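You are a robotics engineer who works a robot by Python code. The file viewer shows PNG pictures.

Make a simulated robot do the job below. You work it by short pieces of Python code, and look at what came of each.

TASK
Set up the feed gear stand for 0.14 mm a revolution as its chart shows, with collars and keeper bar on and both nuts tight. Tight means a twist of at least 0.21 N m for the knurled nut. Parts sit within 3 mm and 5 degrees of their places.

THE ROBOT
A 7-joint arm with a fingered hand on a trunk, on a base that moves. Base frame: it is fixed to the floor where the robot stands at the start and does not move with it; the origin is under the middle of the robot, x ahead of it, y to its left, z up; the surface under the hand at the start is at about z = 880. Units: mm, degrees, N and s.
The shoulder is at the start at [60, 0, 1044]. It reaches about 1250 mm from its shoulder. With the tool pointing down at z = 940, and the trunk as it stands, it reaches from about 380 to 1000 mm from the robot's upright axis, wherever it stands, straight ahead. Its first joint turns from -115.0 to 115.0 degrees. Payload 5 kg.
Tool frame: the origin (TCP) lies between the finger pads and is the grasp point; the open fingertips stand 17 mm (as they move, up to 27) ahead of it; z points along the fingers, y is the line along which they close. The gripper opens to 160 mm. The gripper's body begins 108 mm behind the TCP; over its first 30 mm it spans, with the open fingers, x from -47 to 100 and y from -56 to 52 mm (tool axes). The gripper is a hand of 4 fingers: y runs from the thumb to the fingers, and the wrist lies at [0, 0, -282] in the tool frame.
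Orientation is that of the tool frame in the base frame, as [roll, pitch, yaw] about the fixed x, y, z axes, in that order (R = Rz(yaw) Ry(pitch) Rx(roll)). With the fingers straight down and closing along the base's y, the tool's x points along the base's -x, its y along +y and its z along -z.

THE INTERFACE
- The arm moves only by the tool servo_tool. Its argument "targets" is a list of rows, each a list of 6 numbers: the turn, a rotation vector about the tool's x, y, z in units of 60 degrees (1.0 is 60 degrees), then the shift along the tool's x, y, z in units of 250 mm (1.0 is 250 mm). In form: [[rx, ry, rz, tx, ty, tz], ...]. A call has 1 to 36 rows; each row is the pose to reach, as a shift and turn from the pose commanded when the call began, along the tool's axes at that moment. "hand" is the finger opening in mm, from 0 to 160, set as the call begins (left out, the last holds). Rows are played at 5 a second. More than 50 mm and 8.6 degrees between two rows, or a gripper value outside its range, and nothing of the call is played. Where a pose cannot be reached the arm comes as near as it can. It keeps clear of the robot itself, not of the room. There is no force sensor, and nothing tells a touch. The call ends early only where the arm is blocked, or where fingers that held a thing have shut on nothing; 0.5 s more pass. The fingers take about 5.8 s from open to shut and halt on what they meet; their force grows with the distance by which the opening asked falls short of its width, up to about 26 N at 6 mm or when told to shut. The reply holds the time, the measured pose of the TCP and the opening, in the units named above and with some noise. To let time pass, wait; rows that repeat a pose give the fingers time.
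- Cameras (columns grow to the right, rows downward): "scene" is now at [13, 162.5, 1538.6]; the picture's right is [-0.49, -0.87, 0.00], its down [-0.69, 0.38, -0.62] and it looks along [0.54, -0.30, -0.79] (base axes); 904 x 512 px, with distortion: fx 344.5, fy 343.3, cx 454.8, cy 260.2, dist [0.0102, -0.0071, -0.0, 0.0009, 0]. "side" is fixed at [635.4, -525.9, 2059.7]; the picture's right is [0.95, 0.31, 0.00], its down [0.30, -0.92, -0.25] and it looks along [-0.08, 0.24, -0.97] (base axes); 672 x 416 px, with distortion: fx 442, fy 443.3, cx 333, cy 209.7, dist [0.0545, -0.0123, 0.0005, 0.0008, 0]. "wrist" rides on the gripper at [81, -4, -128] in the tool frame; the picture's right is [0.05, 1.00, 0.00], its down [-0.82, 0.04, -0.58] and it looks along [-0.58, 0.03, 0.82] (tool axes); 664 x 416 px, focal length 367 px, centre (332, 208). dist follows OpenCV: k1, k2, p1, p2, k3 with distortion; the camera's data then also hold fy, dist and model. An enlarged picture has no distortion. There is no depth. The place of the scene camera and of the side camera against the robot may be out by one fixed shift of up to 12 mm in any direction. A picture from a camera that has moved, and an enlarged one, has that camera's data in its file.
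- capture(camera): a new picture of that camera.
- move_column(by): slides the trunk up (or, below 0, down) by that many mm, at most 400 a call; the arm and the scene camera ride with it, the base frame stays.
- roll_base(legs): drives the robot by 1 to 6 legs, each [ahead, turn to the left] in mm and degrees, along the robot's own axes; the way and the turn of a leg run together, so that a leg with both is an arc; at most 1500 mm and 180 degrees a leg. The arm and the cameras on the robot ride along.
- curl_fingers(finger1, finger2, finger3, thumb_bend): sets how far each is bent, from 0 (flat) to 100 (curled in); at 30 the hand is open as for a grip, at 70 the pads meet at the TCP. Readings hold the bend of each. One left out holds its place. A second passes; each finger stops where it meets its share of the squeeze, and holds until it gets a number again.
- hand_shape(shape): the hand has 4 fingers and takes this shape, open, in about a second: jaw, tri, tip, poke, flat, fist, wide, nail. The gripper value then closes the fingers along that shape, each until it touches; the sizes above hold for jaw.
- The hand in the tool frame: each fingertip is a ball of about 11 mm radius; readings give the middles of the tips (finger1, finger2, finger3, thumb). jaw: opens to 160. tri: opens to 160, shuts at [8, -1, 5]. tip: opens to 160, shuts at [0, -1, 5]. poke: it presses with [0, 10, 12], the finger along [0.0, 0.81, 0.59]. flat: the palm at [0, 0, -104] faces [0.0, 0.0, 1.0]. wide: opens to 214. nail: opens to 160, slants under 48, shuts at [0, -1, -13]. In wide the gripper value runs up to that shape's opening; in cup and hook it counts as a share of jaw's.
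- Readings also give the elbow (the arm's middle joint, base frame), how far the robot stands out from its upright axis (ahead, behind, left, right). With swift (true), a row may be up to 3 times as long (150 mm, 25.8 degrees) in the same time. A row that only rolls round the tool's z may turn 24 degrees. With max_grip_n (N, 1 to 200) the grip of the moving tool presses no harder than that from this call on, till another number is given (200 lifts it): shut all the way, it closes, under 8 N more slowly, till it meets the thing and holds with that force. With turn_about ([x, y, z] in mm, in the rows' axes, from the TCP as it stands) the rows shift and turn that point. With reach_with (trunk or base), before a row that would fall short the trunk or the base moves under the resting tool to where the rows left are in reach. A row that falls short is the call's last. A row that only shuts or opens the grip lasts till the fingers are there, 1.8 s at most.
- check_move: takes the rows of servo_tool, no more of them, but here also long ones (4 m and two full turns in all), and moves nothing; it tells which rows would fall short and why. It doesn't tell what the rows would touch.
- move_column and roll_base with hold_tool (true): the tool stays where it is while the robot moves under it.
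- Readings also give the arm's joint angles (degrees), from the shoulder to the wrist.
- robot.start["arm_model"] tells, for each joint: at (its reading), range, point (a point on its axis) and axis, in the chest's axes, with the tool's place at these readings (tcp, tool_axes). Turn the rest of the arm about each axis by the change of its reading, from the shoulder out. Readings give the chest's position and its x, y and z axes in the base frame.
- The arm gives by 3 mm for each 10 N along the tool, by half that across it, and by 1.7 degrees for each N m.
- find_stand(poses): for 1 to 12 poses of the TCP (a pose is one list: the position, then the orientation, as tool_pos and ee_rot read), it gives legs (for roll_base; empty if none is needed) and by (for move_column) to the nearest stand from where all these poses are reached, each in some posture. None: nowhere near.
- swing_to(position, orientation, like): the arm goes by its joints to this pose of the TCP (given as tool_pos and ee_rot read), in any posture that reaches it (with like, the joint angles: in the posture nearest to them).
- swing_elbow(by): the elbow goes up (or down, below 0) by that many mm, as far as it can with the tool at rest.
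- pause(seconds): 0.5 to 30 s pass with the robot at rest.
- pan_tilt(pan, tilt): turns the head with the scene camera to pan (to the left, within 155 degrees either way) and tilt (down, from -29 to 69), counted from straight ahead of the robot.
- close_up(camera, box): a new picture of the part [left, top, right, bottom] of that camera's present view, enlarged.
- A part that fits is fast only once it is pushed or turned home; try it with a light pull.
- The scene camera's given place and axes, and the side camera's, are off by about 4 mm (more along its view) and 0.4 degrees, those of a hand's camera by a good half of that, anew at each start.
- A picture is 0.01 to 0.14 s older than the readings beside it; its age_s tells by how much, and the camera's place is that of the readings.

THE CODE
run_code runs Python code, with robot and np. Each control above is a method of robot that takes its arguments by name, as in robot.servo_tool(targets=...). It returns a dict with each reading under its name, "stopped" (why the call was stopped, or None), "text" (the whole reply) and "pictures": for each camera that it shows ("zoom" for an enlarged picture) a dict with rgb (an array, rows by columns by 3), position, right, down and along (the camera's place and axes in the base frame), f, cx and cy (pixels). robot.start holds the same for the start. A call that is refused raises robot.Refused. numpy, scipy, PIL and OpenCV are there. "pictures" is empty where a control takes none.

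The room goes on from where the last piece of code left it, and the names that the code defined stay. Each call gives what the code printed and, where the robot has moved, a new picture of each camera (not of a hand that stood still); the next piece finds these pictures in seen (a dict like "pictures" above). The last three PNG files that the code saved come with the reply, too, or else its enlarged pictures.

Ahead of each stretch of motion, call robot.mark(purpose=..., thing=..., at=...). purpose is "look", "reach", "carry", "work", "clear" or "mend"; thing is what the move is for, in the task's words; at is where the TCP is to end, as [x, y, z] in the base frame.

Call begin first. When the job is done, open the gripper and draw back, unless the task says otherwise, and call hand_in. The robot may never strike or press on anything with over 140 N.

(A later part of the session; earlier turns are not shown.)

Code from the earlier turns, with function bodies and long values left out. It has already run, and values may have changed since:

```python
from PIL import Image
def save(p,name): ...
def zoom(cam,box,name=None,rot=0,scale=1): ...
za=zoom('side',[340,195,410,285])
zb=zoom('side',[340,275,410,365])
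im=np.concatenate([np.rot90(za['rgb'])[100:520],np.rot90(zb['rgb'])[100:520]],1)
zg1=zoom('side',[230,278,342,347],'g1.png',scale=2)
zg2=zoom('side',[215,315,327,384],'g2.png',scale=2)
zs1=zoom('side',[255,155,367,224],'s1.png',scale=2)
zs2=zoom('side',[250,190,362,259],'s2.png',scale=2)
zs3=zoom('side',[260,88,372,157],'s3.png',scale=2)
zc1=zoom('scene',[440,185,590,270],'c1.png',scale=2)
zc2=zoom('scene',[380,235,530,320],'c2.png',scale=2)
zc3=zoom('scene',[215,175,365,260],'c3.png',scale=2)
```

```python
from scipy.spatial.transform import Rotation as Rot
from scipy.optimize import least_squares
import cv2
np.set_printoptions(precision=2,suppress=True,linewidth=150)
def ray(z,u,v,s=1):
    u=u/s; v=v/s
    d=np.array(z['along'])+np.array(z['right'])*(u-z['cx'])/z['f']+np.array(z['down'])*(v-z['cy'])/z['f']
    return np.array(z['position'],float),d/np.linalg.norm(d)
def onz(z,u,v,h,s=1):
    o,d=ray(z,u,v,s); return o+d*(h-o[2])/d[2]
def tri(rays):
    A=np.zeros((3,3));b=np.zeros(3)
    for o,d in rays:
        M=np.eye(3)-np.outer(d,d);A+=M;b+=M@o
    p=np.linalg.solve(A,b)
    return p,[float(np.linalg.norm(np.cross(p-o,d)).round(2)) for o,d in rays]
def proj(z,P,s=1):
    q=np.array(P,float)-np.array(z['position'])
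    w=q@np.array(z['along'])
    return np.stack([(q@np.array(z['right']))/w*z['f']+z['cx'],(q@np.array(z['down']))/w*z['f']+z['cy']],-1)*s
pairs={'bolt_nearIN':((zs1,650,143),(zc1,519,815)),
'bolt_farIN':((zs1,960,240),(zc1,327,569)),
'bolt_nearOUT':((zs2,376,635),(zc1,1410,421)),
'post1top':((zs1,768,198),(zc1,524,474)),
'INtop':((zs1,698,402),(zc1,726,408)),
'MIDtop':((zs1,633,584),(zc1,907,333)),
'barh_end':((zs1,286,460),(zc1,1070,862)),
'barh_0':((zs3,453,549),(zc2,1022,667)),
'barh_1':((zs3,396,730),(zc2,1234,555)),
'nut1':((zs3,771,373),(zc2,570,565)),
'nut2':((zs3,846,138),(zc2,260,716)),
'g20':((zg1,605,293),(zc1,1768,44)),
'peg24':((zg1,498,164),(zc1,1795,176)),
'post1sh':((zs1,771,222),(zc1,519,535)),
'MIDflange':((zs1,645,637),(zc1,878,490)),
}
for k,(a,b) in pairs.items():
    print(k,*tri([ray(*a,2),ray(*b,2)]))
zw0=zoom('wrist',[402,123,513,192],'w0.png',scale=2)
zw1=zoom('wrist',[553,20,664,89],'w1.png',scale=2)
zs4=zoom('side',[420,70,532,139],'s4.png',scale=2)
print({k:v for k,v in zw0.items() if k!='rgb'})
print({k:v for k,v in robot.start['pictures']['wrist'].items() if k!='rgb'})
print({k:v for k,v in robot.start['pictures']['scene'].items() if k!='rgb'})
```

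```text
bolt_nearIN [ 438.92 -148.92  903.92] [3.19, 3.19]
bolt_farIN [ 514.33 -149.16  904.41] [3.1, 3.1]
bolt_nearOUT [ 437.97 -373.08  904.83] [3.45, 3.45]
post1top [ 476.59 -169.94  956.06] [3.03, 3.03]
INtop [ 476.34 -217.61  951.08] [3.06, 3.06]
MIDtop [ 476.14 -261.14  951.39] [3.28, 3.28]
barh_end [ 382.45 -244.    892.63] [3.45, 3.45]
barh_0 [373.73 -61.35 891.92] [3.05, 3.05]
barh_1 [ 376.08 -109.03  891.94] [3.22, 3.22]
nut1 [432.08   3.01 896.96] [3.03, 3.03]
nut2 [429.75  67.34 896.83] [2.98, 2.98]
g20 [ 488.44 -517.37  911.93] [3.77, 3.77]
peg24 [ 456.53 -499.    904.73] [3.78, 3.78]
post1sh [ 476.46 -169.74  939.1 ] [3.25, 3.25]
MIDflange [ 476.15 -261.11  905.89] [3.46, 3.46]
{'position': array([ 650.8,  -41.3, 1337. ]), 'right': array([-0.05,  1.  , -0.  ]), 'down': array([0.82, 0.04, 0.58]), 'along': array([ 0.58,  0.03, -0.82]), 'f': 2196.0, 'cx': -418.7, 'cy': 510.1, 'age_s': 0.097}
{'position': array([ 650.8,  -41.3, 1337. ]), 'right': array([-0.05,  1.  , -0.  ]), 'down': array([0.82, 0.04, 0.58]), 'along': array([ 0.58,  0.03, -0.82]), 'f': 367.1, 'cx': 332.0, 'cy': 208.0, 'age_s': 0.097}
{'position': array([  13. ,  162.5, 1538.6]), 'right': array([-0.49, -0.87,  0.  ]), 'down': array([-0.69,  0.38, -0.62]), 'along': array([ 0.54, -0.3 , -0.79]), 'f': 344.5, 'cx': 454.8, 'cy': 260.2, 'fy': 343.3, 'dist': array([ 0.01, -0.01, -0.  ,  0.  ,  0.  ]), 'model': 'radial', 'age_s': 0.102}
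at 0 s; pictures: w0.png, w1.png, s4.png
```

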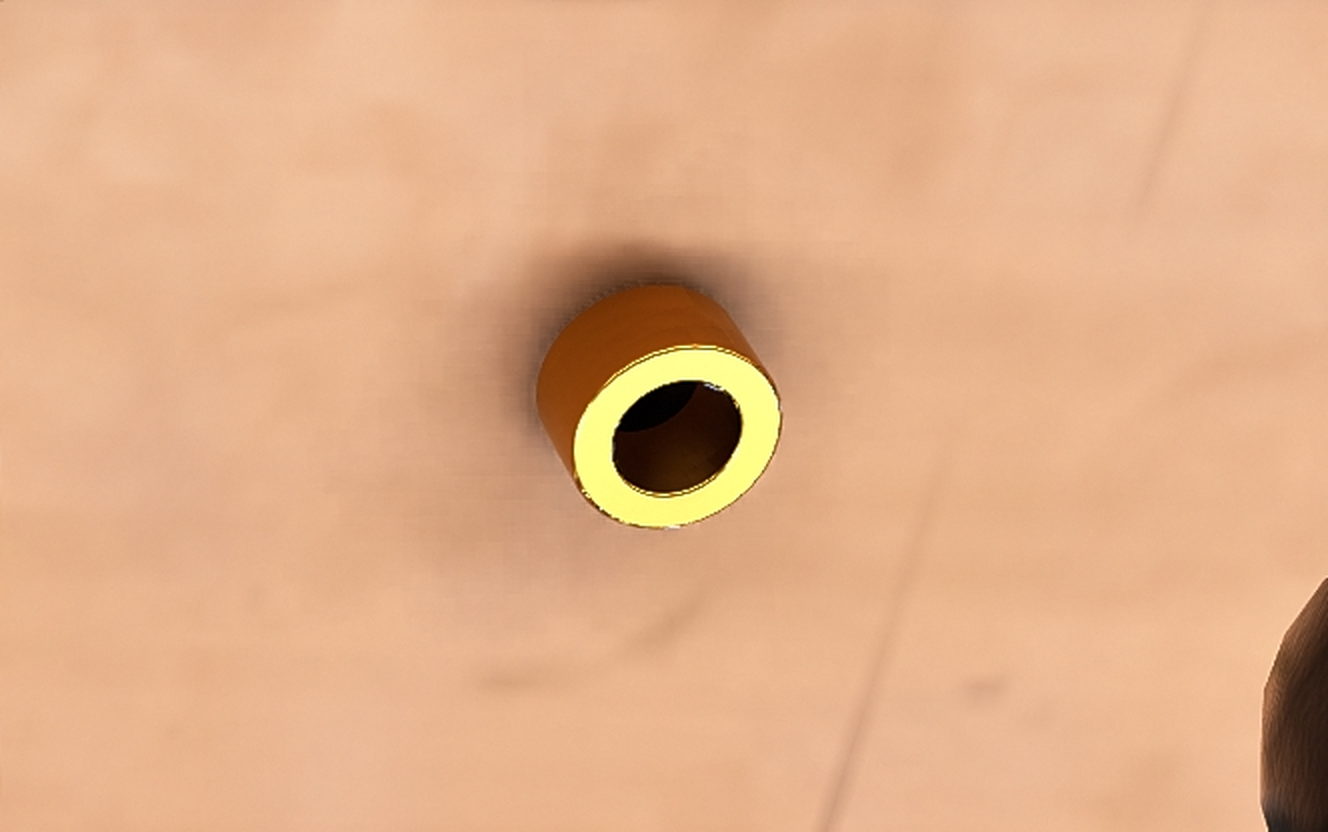

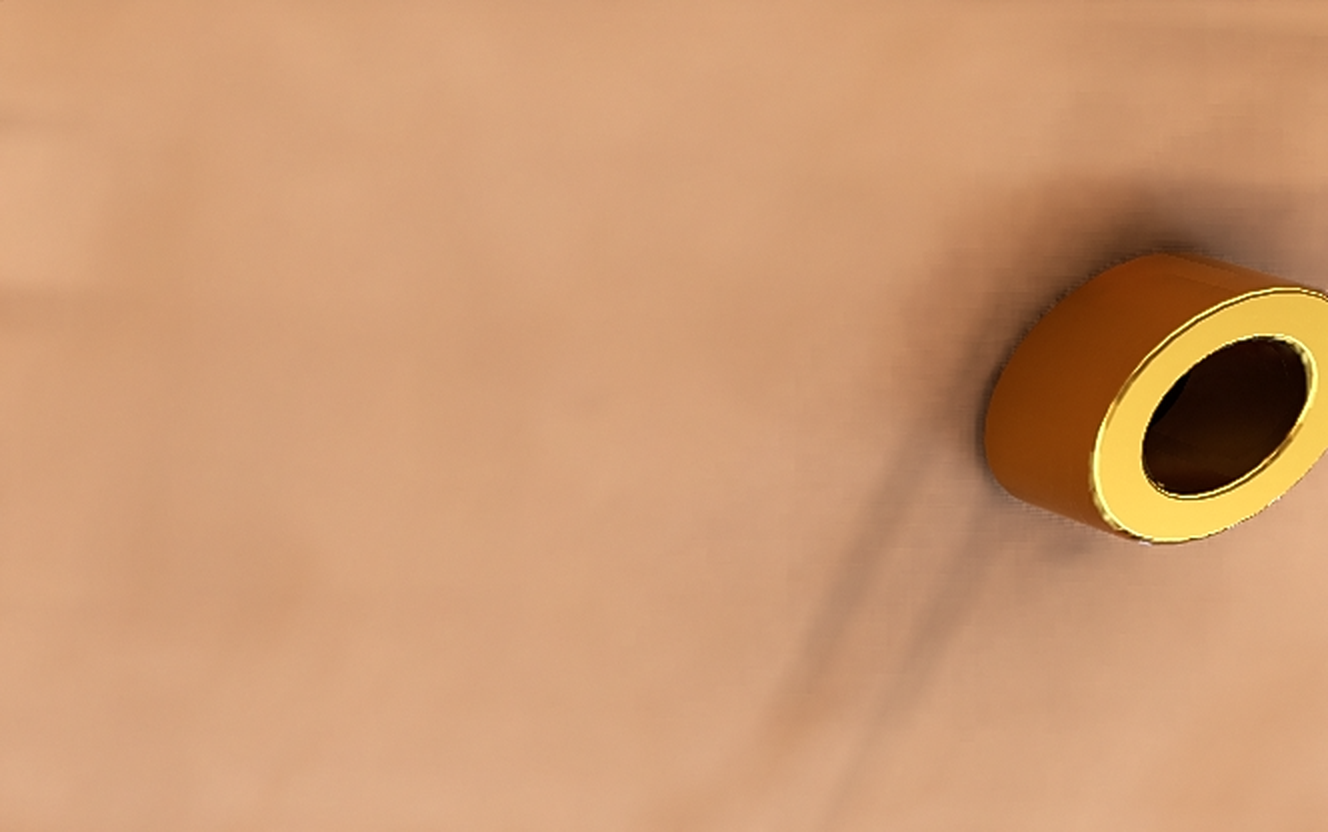

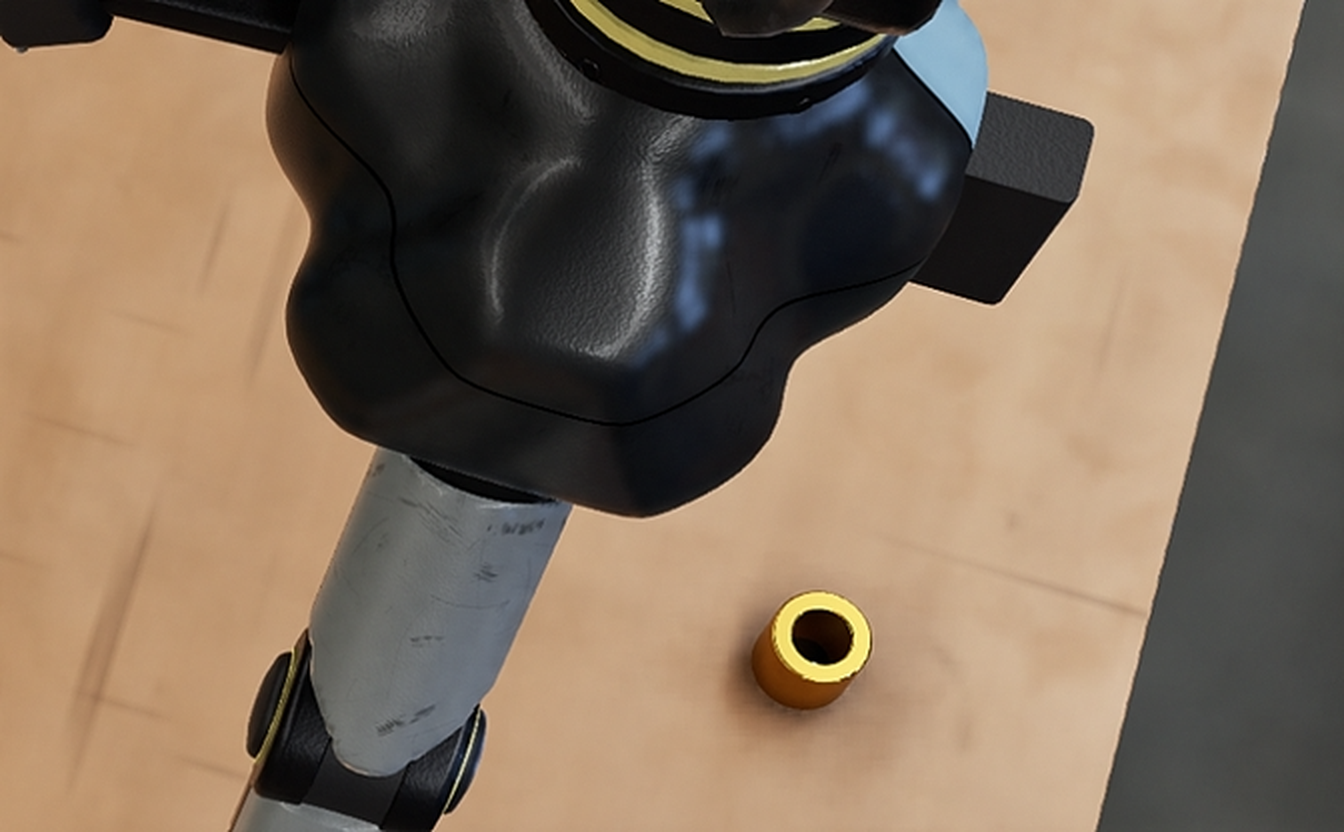

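```python
np.set_printoptions(precision=4,suppress=True,linewidth=150)
for i in range(4):
    r=robot.capture(camera='wrist'); p=r['pictures']['wrist']
    print({k:v for k,v in r.items() if k!='pictures'}); print(p['position'],p['right'],p['down'],p['along'])
print('colA',tri([ray(zw0,677,436,2),ray(zc3,1213,145,2)]),tri([ray(zs4,822,636,2),ray(zc3,1213,145,2)]),tri([ray(zs4,822,636,2),ray(zw0,677,436,2)]))
print('colB',tri([ray(zw1,1228,415,2),ray(zc3,461,854,2)]))
for h in (890,895,900):
    print(h,onz(zw0,677,436,h,2),onz(zc3,1213,145,h,2),onz(zs4,822,636,h,2),onz(zw1,1228,415,h,2),onz(zc3,461,854,h,2))
import time
print([m for m in dir(robot) if not m.startswith('_')])
```

```text
{'stopped': None, 'text': 'taken', 'taken': ''}
[ 650.8  -41.3 1337. ] [-0.0511  0.9987 -0.0006] [0.8157 0.0421 0.5769] [ 0.5761  0.029  -0.8168]
{'stopped': None, 'text': 'taken', 'taken': ''}
[ 650.8  -41.3 1337. ] [-0.0511  0.9987 -0.0006] [0.8157 0.0421 0.5769] [ 0.5761  0.029  -0.8168]
{'stopped': None, 'text': 'taken', 'taken': ''}
[ 650.8  -41.3 1337. ] [-0.0511  0.9987 -0.0006] [0.8157 0.0421 0.5769] [ 0.5761  0.029  -0.8168]
{'stopped': None, 'text': 'taken', 'taken': ''}
[ 650.8  -41.3 1337. ] [-0.0511  0.9987 -0.0006] [0.8157 0.0421 0.5769] [ 0.5761  0.029  -0.8168]
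colA (array([865.4957, 133.4062, 908.1589]), [1.82, 1.82]) (array([877.9625, 133.6525, 899.657 ]), [2.72, 2.72]) (array([884.1445, 149.7857, 874.7364]), [0.9, 0.9])
colB (array([728.3844, 324.0652, 902.3931]), [0.63, 0.63])
890 [875.8548 142.6332 890.    ] [887.9829 131.2064 890.    ] [881.4024 142.0161 890.    ] [730.9387 335.2594 890.    ] [741.5969 326.6833 890.    ]
895 [873.3375 140.5757 895.    ] [881.2378 131.4476 895.    ] [880.3508 139.161  895.    ] [730.0423 331.0473 895.    ] [735.9802 325.4176 895.    ]
900 [870.8201 138.5183 900.    ] [874.4926 131.6889 900.    ] [879.2993 136.3059 900.    ] [729.1459 326.8352 900.    ] [730.3635 324.1519 900.    ]
['Refused', 'start']
at 0 s; pictures: none, as the robot has not moved
```

```python
np.set_printoptions(precision=2,suppress=True,linewidth=150)
G={'g20':(zg1,605,293),'g16':(zg1,933,312),'g18':(zg1,858,575),'g26':(zg1,345,573),'g24':(zg2,804,564),'g28':(zg2,369,561)}
for k,a in G.items(): print(k,onz(*a,912,2))
for k,a in {'peg24':(zg1,498,164),'peg18':(zg1,795,727),'peg20':(zg2,828,718)}.items(): print(k,onz(*a,905,2))
for k,(a,b) in pairs.items():
    p,_=tri([ray(*a,2),ray(*b,2)]); print(k,onz(*a,p[2],2))
S0=robot.start['pictures']['side'];C0=robot.start['pictures']['scene'];W0=robot.start['pictures']['wrist']
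print('chart bottom',onz(S0,361,207,883),onz(S0,359,367,883))
print('chart top',tri([ray(S0,437,178),ray(C0,424,93)]))
p,_=tri([ray(S0,437,178),ray(C0,424,93)]); print(onz(S0,442,383,p[2]))
zc4=zoom('scene',[535,145,685,230],'c4.png',scale=2)
zc5=zoom('scene',[270,0,470,113],'c5.png',scale=2)
```

```text
g20 [ 491.43 -515.03  912.  ]
g16 [ 558.56 -497.05  912.  ]
g18 [ 561.24 -552.76  912.  ]
g26 [ 459.44 -585.87  912.  ]
g24 [ 543.85 -647.48  912.  ]
g28 [ 459.33 -674.71  912.  ]
peg24 [ 459.58 -496.68  905.  ]
peg18 [ 558.43 -585.99  905.  ]
peg20 [ 558.09 -674.74  905.  ]
bolt_nearIN [ 441.07 -146.55  903.92]
bolt_farIN [ 516.35 -146.75  904.41]
bolt_nearOUT [ 440.62 -370.86  904.83]
post1top [ 478.61 -167.65  956.06]
INtop [ 478.46 -215.38  951.08]
MIDtop [ 478.48 -258.82  951.39]
barh_end [ 385.02 -241.7   892.63]
barh_0 [375.74 -59.01 891.92]
barh_1 [ 378.28 -106.66  891.94]
nut1 [433.89   5.55 896.96]
nut2 [431.41  69.99 896.83]
g20 [ 491.42 -515.03  911.93]
peg24 [ 459.54 -496.67  904.73]
post1sh [ 478.64 -167.28  939.1 ]
MIDflange [ 478.62 -258.68  905.89]
chart bottom [ 611.08 -205.71  883.  ] [ 730.46 -605.22  883.  ]
chart top (array([ 752.52, -166.08, 1148.01]), [2.25, 2.25])
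[ 870.3  -565.06 1148.01]
at 0 s; pictures: c4.png, c5.png
```

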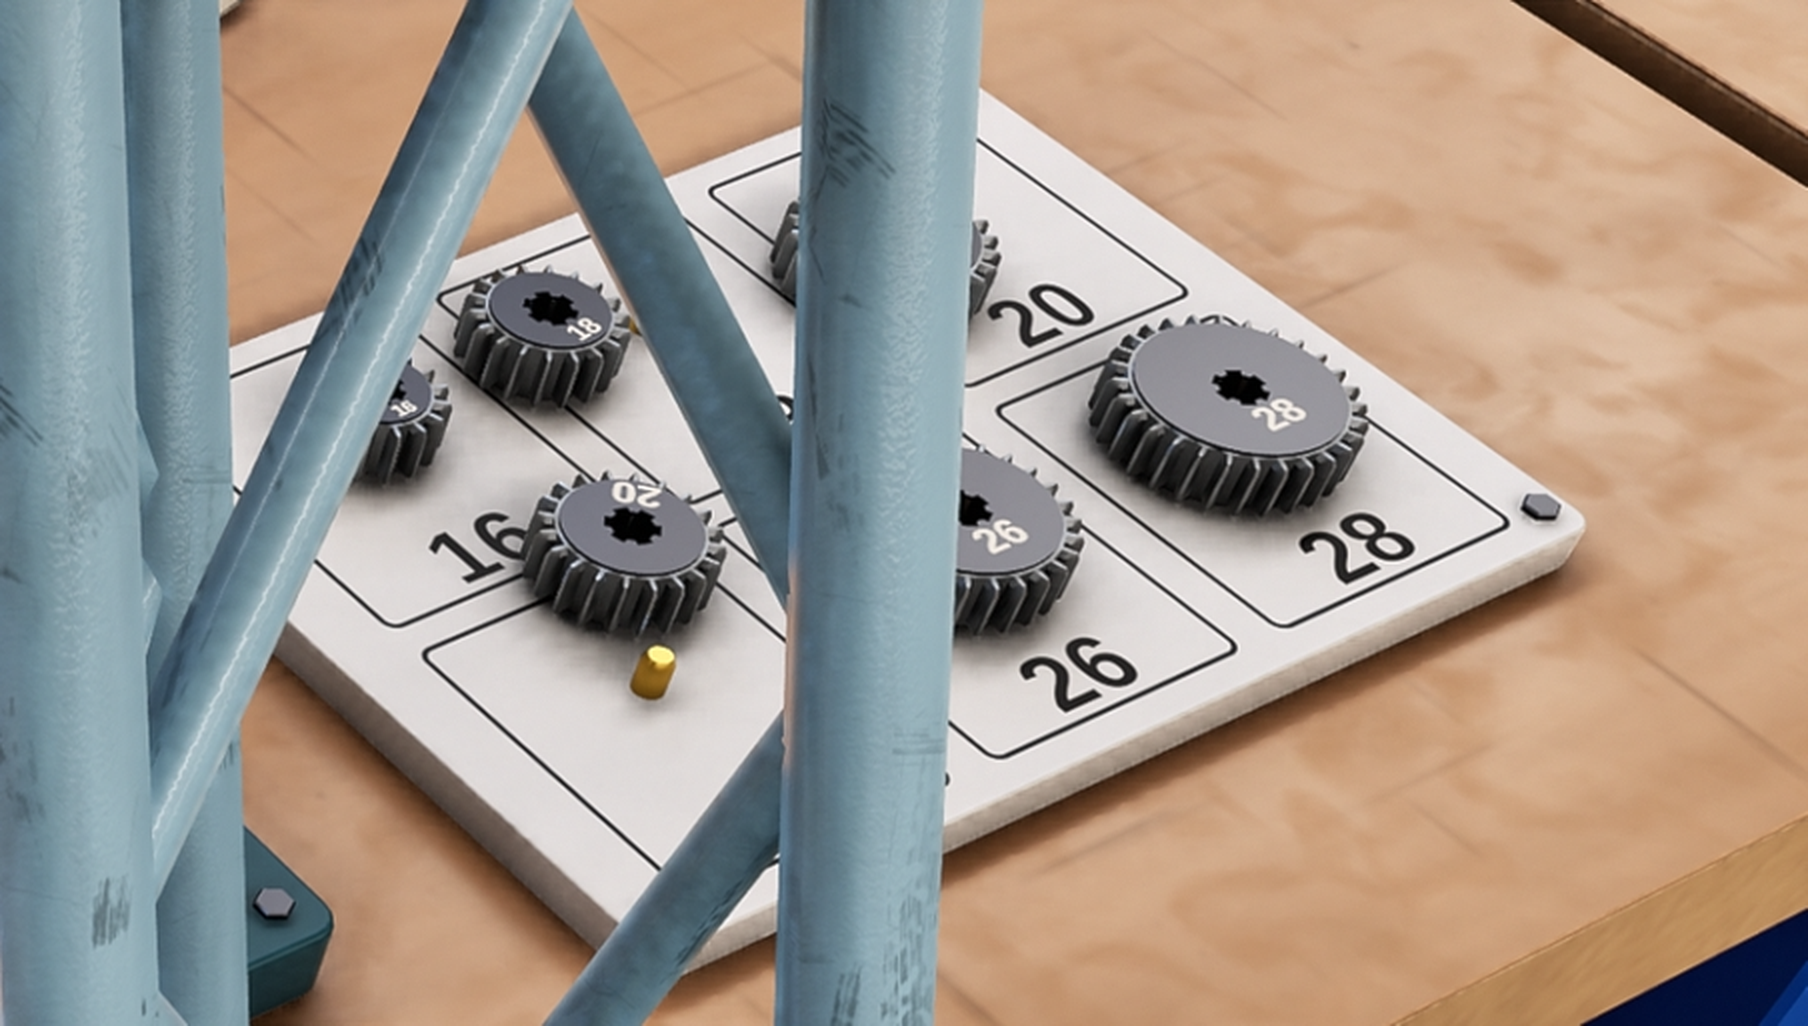

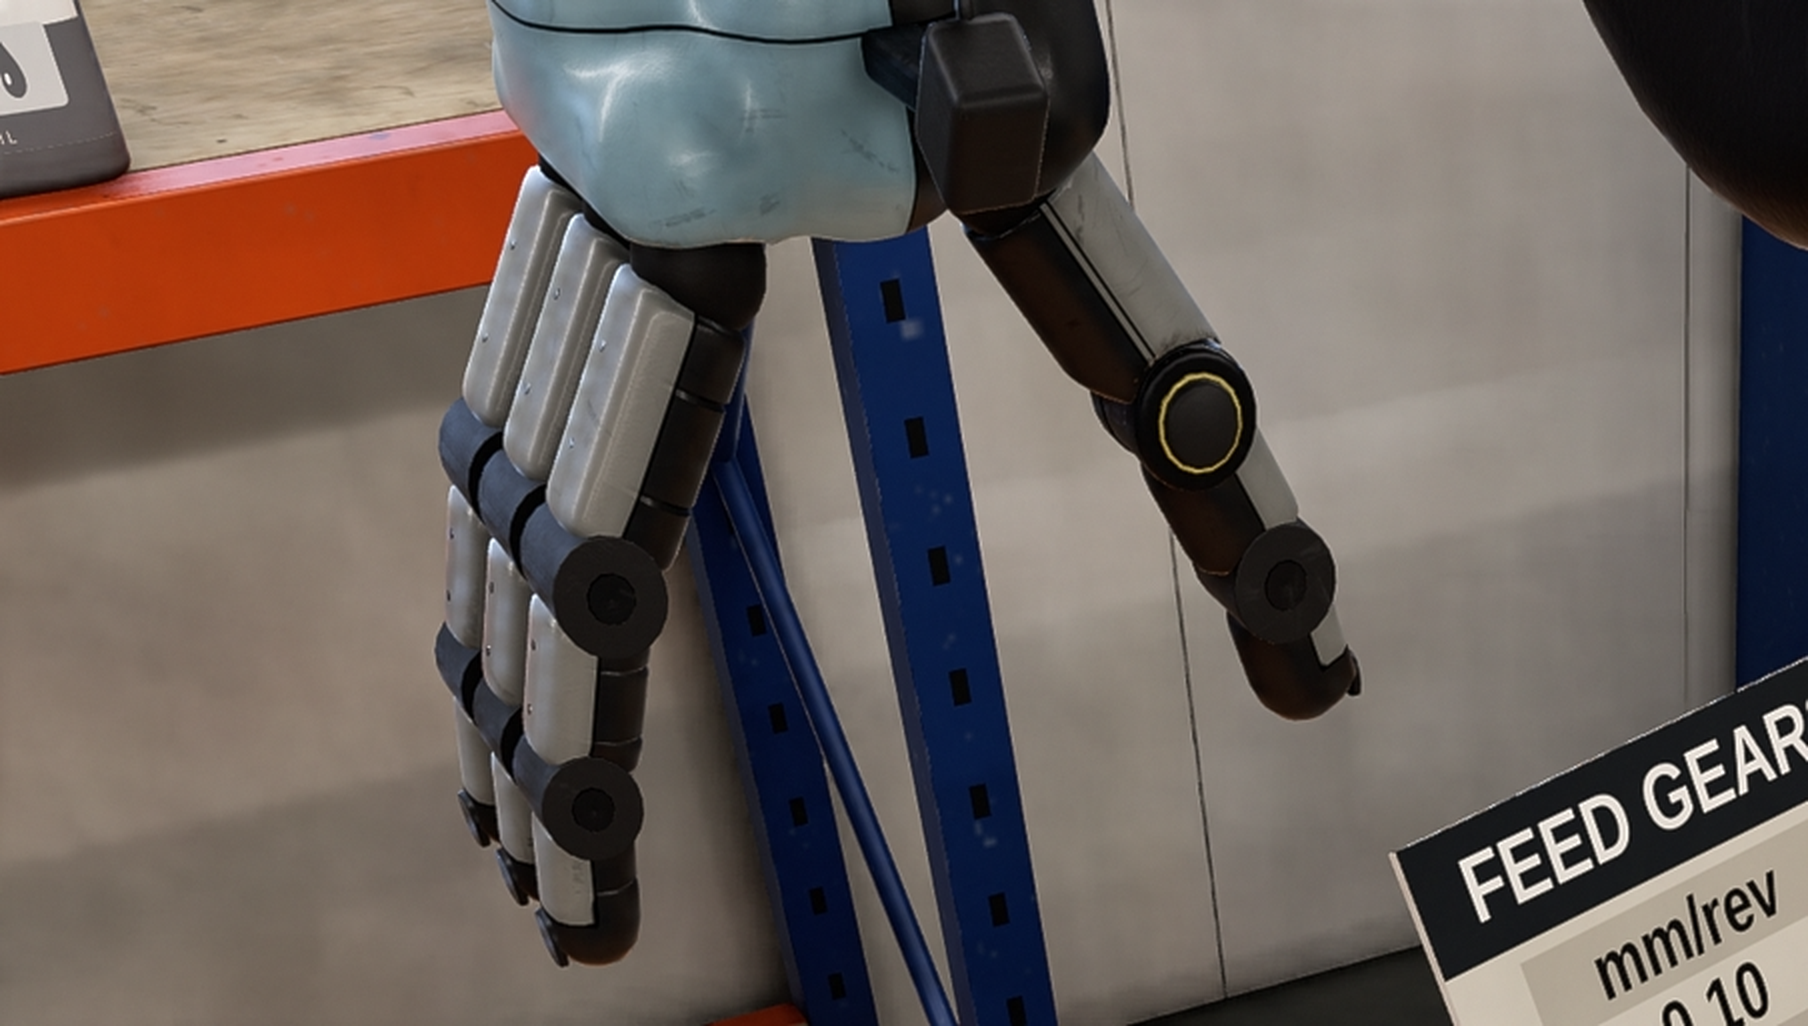

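```python
from scipy.interpolate import PchipInterpolator
def Rdown(psi): return Rot.from_euler('z',psi,degrees=True).as_matrix()@np.diag([1.,-1,-1])
def TT(p,R):
    T=np.eye(4);T[:3,:3]=R;T[:3,3]=p;return T
def camT(p):
    R=np.stack([p['right'],p['down'],p['along']],1); U,_,V=np.linalg.svd(R); return TT(p['position'],U@V)
MOUNT=TT([81,-4,-128],Rdown(180).T@camT(W0)[:3,:3])
def toolT(p): return camT(p)@np.linalg.inv(MOUNT)
def meas(): return toolT(robot.capture(camera='wrist')['pictures']['wrist'])
def psi_of(T): return np.degrees(np.arctan2(T[1,0],T[0,0]))
def desc(T): return f"p={T[:3,3].round(2)} psi={psi_of(T):.2f} zaxis_deg={np.degrees(T[:2,2]).round(2)}"
CMD=toolT(W0); PSI=180.
LOG=[]
def rows_of(Ts):
    Ci=np.linalg.inv(CMD); out=[]
    for T in Ts:
        D=Ci@T
        out.append([float(x) for x in list(np.degrees(Rot.from_matrix(D[:3,:3]).as_rotvec())/60)+list(D[:3,3]/250)])
    return out
def report(r):
    M=meas()
    print('t',r.get('time'),'stopped',r['stopped'],'gap',r.get('finger_gap'),'tips',r.get('fingertips'),'bend',r.get('bend'))
    print(' read',r.get('tool_pos'),r.get('ee_rot'),'q',r.get('joint angles'),'chest',r.get('chest position'))
    print(' cmd ',desc(CMD)); print(' meas',desc(M),' d',(M[:3,3]-CMD[:3,3]).round(2))
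    LOG.append(dict(r={k:v for k,v in r.items() if k!='pictures'},cmd=CMD.copy(),meas=M))
    return M
def play(Ts,**kw):
    global CMD
    r=robot.servo_tool(targets=rows_of(Ts),**kw)
    CMD=Ts[-1].copy()
    if r['stopped']: print('STOPPED',r['text'])
    report(r); return r
def bez(P,n=200):
    from math import comb
    P=np.array(P,float);k=len(P)-1;t=np.linspace(0,1,n)[:,None]
    return sum(comb(k,i)*t**i*(1-t)**(k-i)*P[i] for i in range(k+1))
def rounded(P,rad=40):
    P=[np.array(p,float) for p in P]; out=[P[0][None]]
    for i in range(1,len(P)-1):
        a,b,c=P[i-1],P[i],P[i+1]
        la=np.linalg.norm((a-b)[:3]);lc=np.linalg.norm((c-b)[:3])
        rr=rad[i-1] if hasattr(rad,'__len__') else rad
        out.append(bez([b+(a-b)*min(rr/la,.5 if i>1 else 1),b,b+(c-b)*min(rr/lc,.5 if i<len(P)-2 else 1)],30))
    out.append(P[-1][None]); return np.concatenate(out)
def timed(Q,v=36,w=6.5,n=None,ramp=3):
    d=np.diff(Q,axis=0); c=np.maximum(np.linalg.norm(d[:,:3],axis=1)/v,np.abs(d[:,3])/w)+1e-9
    s=np.r_[0,np.cumsum(c)]
    N=max(int(np.ceil(s[-1]+ramp-1)),n or 0,2)
    k=np.arange(N)+.5; sp=np.minimum(1,np.minimum(k,N-k)/ramp); u=np.cumsum(sp)/sp.sum()*s[-1]
    return np.stack([np.interp(u,s,Q[:,j]) for j in range(4)],1)
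def plan(way,rad=40,**kw):
    return timed(rounded([list(CMD[:3,3])+[PSI]]+[list(w) for w in way],rad),**kw)
def poses(Q): return [TT(q[:3],Rdown(q[3])) for q in Q]
def go(way,rad=40,v=36,w=6.5,n=None,ramp=3,**kw):
    global PSI
    Q=plan(way,rad,v=v,w=w,n=n,ramp=ramp); r=play(poses(Q),**kw); PSI=float(Q[-1,3]); return r
print(desc(CMD))
way=[[873,139,1060,140],[873,139,985,135]]
Q=plan(way,rad=70,n=18)
c=robot.check_move(targets=rows_of(poses(Q))); print(c['text'])
robot.mark(purpose='reach',thing='collar for the OUT shaft',at=[873,139,900])
r=robot.hand_shape(shape='tip'); print(r['text']); report(r)
r=go(way,rad=70,n=18,hand=44); print(r['text'])
```

```text
p=[ 731.8  -37.3 1209. ] psi=180.00 zaxis_deg=[ 0. -0.]
every row is in reach
fingertips at the last pose, as now bent (base frame): [[916.0, 223.0, 978.0], [937.0, 202.0, 978.0], [958.0, 180.0, 978.0], [808.0, 73.0, 981.0]]
time: 0.9
tool_pos: [733.8, -38.5, 1209.2]
ee_rot: [-180.0, 0.0, -179.9]
finger_gap: 160.0
shape: tip
bend: [3.0, 30.0, 3.0, 25.0]
fingertips: [[30.2, 121.4, -12.5], [-0.4, 89.2, 6.7], [-29.8, 122.5, -12.3], [0.3, -92.8, 3.8]]
joint angles: [13.2, 20.3, 14.0, 76.5, -4.9, 83.7, -89.5]
elbow: [268.5, -38.4, 1499.9]
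trunk travel left (down, up): [-399.0, 591.0]
robot x, y, heading: [-3.2, 1.3, 0.0]
stands out: [783.0, 310.0, 350.0, 350.0]
chest position: [-0.9, 0.5, 1045.0]
chest axes: [[1.0, 0.0, -0.0001], [0.0, 1.0, 0.0], [0.0001, 0.0, 1.0]]
head pan, tilt: [-29.2, 51.8]
t 0.9 stopped None gap 160.0 tips [[30.2, 121.4, -12.5], [-0.4, 89.2, 6.7], [-29.8, 122.5, -12.3], [0.3, -92.8, 3.8]] bend [3.0, 30.0, 3.0, 25.0]
 read [733.8, -38.5, 1209.2] [-180.0, 0.0, -179.9] q [13.2, 20.3, 14.0, 76.5, -4.9, 83.7, -89.5] chest [-0.9, 0.5, 1045.0]
 cmd  p=[ 731.8  -37.3 1209. ] psi=180.00 zaxis_deg=[ 0. -0.]
 meas p=[ 731.8   -37.27 1209.  ] psi=-180.00 zaxis_deg=[-0.    0.01]  d [-0.    0.03  0.  ]
t 5.0 stopped None gap 43.7 tips [[30.0, 122.3, -12.5], [-0.4, 32.2, 6.1], [-30.0, 121.5, -13.1], [-0.7, -34.5, 3.9]] bend [2.0, 59.0, 2.0, 59.0]
 read [873.8, 137.8, 985.0] [-179.9, 0.2, 135.0] q [-6.3, 43.7, 6.3, 65.5, -4.8, 71.0, -32.6] chest [-0.9, 0.6, 1045.0]
 cmd  p=[873. 139. 985.] psi=135.00 zaxis_deg=[0. 0.]
 meas p=[874.04 139.28 984.23] psi=135.09 zaxis_deg=[ 0.11 -0.12]  d [ 1.04  0.28 -0.77]
time: 5.0
tool_pos: [873.8, 137.8, 985.0]
ee_rot: [-179.9, 0.2, 135.0]
finger_gap: 43.7
shape: tip
bend: [2.0, 59.0, 2.0, 59.0]
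fingertips: [[30.0, 122.3, -12.5], [-0.4, 32.2, 6.1], [-30.0, 121.5, -13.1], [-0.7, -34.5, 3.9]]
joint angles: [-6.3, 43.7, 6.3, 65.5, -4.8, 71.0, -32.6]
elbow: [431.9, 46.6, 1375.2]
joints allow a turn about the tool's z of: [190.0, -160.0]
trunk travel left (down, up): [-399.0, 591.0]
robot x, y, heading: [-3.2, 1.3, 0.0]
stands out: [1000.0, 310.0, 350.0, 350.0]
chest position: [-0.9, 0.6, 1045.0]
chest axes: [[1.0, 0.0, -0.0001], [0.0, 1.0, -0.0001], [0.0001, 0.0001, 1.0]]
head pan, tilt: [-29.2, 51.8]
at 5 s; pictures: scene, wrist, side
```

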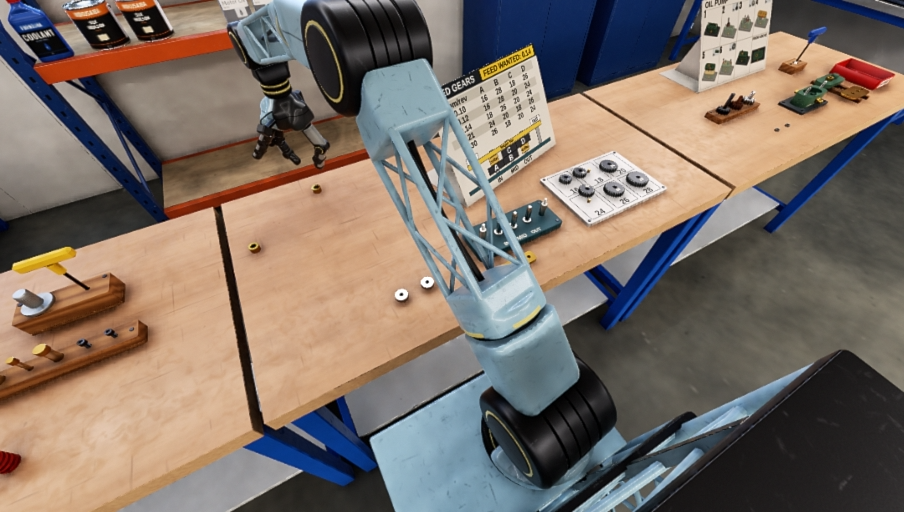

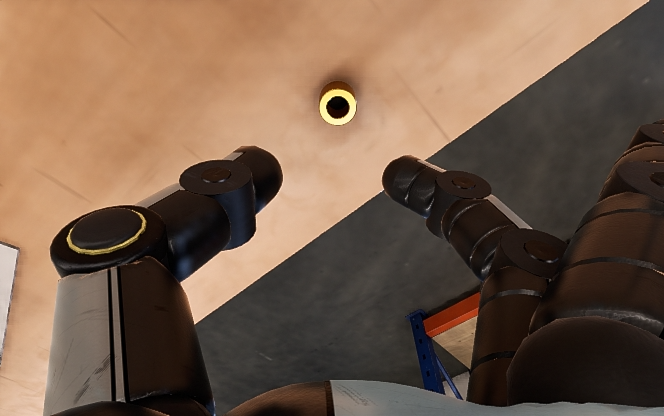

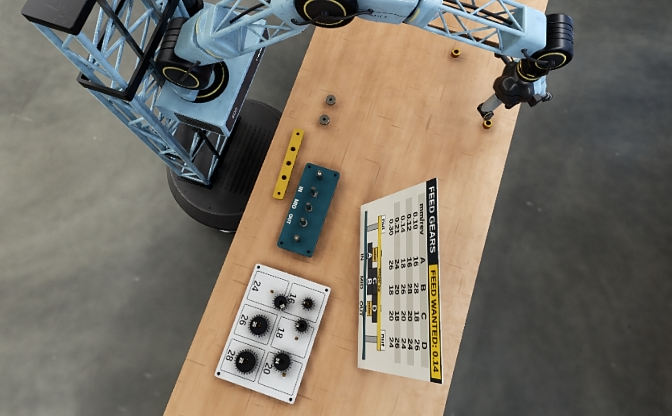

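```python
def zat(cam,u,v,name=None,k=6,scale=2):
    W,H={'wrist':(664,416),'side':(672,416),'scene':(904,512)}[cam]
    w,h=W/k,H/k; l=min(max(u-w/2,0),W-w); t=min(max(v-h/2,0),H-h)
    return zoom(cam,[float(l),float(t),float(l+w),float(t+h)],name,scale=scale)
W1=seen['wrist']
zc6=zat('scene',515,222); zc7=zat('scene',605,187)
zw2=zat('wrist',338,104,'w2.png')
zw3=zat('wrist',332,175,'w3.png',k=2.8)
zs5=zat('side',500,105,'s5.png')
```

```text
at 5 s; pictures: w2.png, w3.png, s5.png
```

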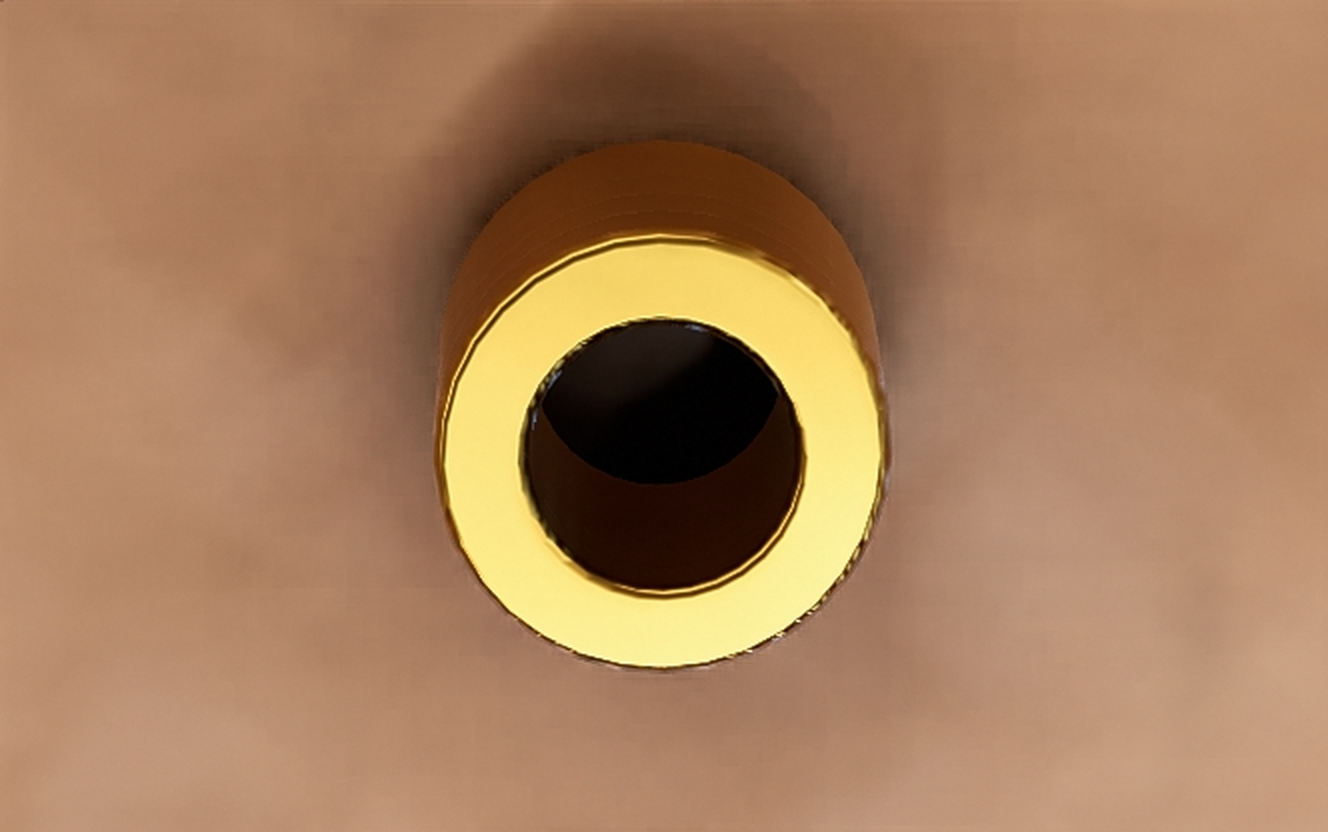

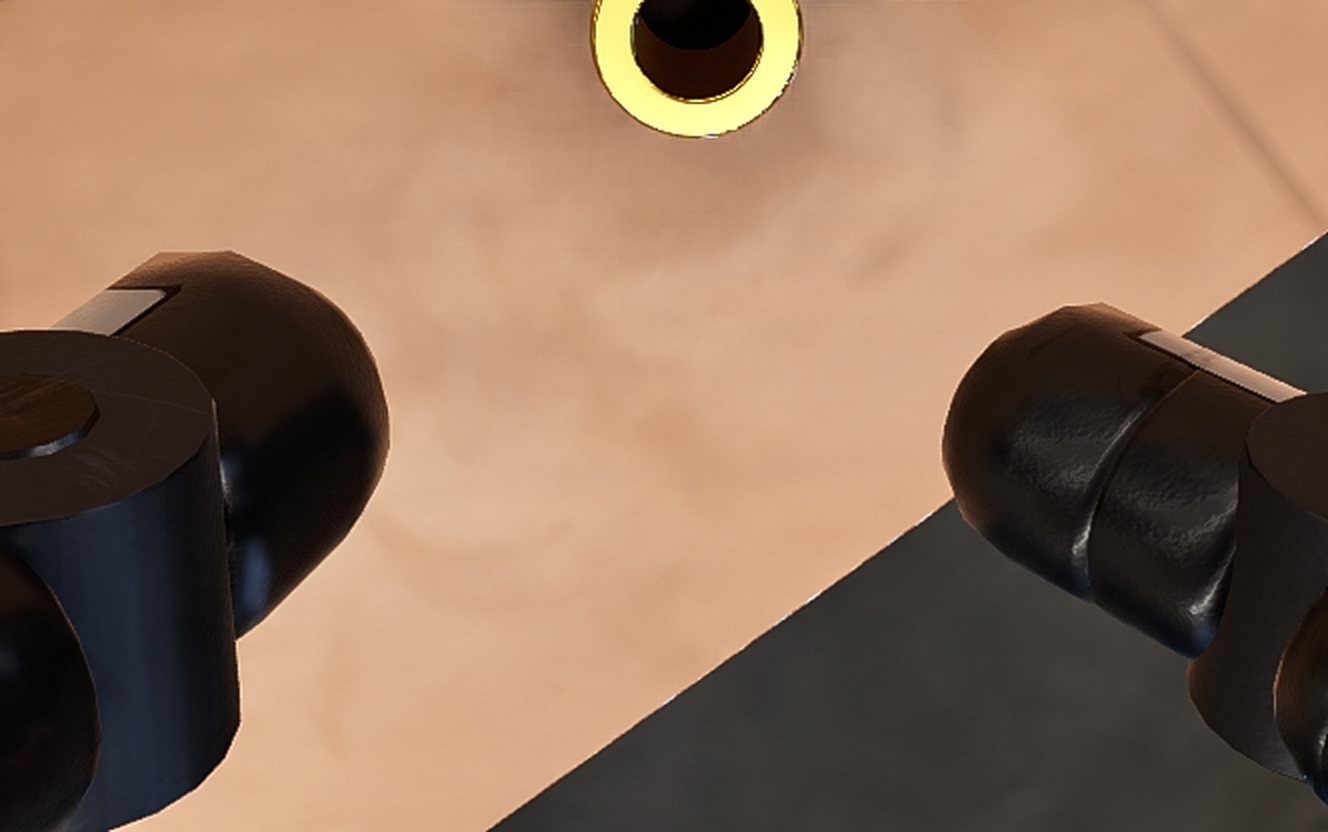

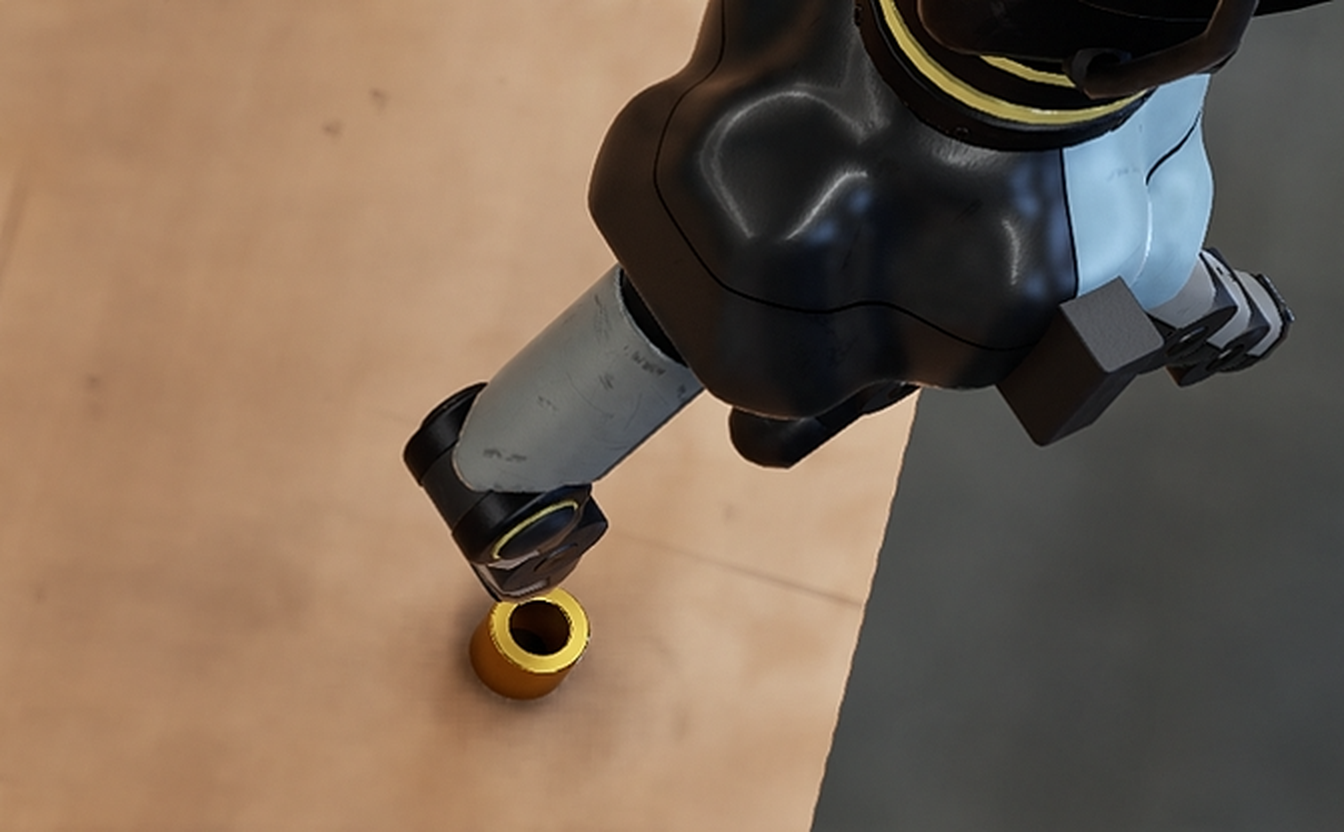

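```python
from scipy.ndimage import map_coordinates, gaussian_filter
def circ(c,r,a,R=np.eye(3)): 
    a=np.radians(a); return np.array(c)+(np.stack([np.cos(a),np.sin(a),0*a],-1)*np.array(r)[...,None])@R.T
def sample(z,P,sig=0.8):
    uv=proj(z,P)-0.5; im=z['rgb'].astype(float)
    return np.stack([map_coordinates(gaussian_filter(im[...,k],sig),[uv[...,1],uv[...,0]],order=1,mode='nearest') for k in range(3)],-1)
def fitcirc(z,c,r,win=1.0,sign=0,arcs=((0,360),),it=3):
    c=np.array(c,float); a=np.concatenate([np.arange(s,e,3.) for s,e in arcs])
    for _ in range(it):
        rr=r+np.linspace(-win,win,81)
        P=circ(c,rr[None,:]+0*a[:,None],a[:,None]+0*rr[None,:]); S=sample(z,P); g=np.gradient(S,axis=1)
        sc=np.linalg.norm(g,axis=-1) if sign==0 else sign*g.sum(-1)
        E=P[np.arange(len(a)),sc.argmax(1)]
        f=least_squares(lambda x:np.linalg.norm(E[:,:2]-x[:2],axis=1)-x[2],[c[0],c[1],r],loss='cauchy',f_scale=0.08)
        c[:2]=f.x[:2]; r=f.x[2]; win=max(win*.6,.4)
    return c,round(float(r),3),round(float(np.median(np.abs(f.fun))),3)
def overlay(z,curves,name,s=2,gamma=1.0):
    im=cv2.resize(z['rgb'],None,fx=s,fy=s,interpolation=cv2.INTER_CUBIC); im=(255*(im/255.)**gamma).astype(np.uint8)
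    for P in curves:
        uv=proj(z,np.atleast_2d(P),s)-.5
        for u,v in uv: cv2.circle(im,(int(round(u)),int(round(v))),1,(0,255,0),-1)
    Image.fromarray(im).save(name)
AA=np.arange(0,360,5.)
print(tri([ray(zw0,677,436,2),ray(zw2,663,455,2)]))
for h in (892,896,900,904):
    print(h,fitcirc(zw0,onz(zw0,677,436,h,2),11.5,sign=-1),fitcirc(zw0,onz(zw0,677,436,h,2),7.3,sign=1))
    print('   ',fitcirc(zw2,onz(zw2,663,455,h,2),11.5,sign=-1),fitcirc(zw2,onz(zw2,663,455,h,2),7.3,sign=1))
    print('   ',fitcirc(zs4,onz(zs4,822,636,h,2),11.5,sign=-1),fitcirc(zs4,onz(zs4,822,636,h,2),7.3,sign=1))
M=toolT(zw3)
cur=[]
for t,rr in (([0,32.6,6],11),([0,-34.8,4],12.5)):
    c=M[:3,:3]@np.array(t)+M[:3,3]; d=c-zw3['position']; d/=np.linalg.norm(d); e1=np.cross(d,[0,0,1]);e1/=np.linalg.norm(e1);e2=np.cross(d,e1)
    cur.append(circ(c,rr+0*AA,AA,np.stack([e1,e2,d],1)))
overlay(zw3,cur,'o.png',gamma=.6)
Image.fromarray(zc6['rgb']).resize((1808,1024),Image.LANCZOS).save('c6.png')
```

```text
(array([875.87, 142.46, 890.35]), [0.18, 0.18])
892 (array([875.25, 141.87, 892.  ]), 11.295, 0.079) (array([875.04, 141.81, 892.  ]), 7.189, 0.097)
    (array([875.82, 142.52, 892.  ]), 11.146, 0.039) (array([875.59, 142.64, 892.  ]), 7.21, 0.045)
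    (array([881.18, 140.65, 892.  ]), 11.334, 0.119) (array([881.2 , 140.62, 892.  ]), 7.297, 0.1)
896 (array([873.23, 140.22, 896.  ]), 11.194, 0.078) (array([873.03, 140.16, 896.  ]), 7.124, 0.096)
    (array([874.69, 143.45, 896.  ]), 10.944, 0.039) (array([874.7 , 143.45, 896.  ]), 7.272, 0.038)
    (array([880.33, 138.36, 896.  ]), 11.291, 0.126) (array([880.36, 138.33, 896.  ]), 7.272, 0.101)
900 (array([871.21, 138.58, 900.  ]), 11.092, 0.077) (array([871.01, 138.52, 900.  ]), 7.06, 0.096)
    (array([873.56, 144.39, 900.  ]), 10.742, 0.038) (array([873.58, 144.39, 900.  ]), 7.135, 0.037)
    (array([879.49, 136.08, 900.  ]), 11.255, 0.12) (array([879.53, 136.06, 900.  ]), 7.242, 0.096)
904 (array([869.19, 136.93, 904.  ]), 10.991, 0.076) (array([868.99, 136.87, 904.  ]), 6.993, 0.094)
    (array([872.43, 145.33, 904.  ]), 10.541, 0.037) (array([872.44, 145.32, 904.  ]), 7.0, 0.041)
    (array([878.65, 133.8 , 904.  ]), 11.218, 0.12) (array([878.68, 133.77, 904.  ]), 7.218, 0.094)
at 5 s; pictures: o.png, c6.png
```

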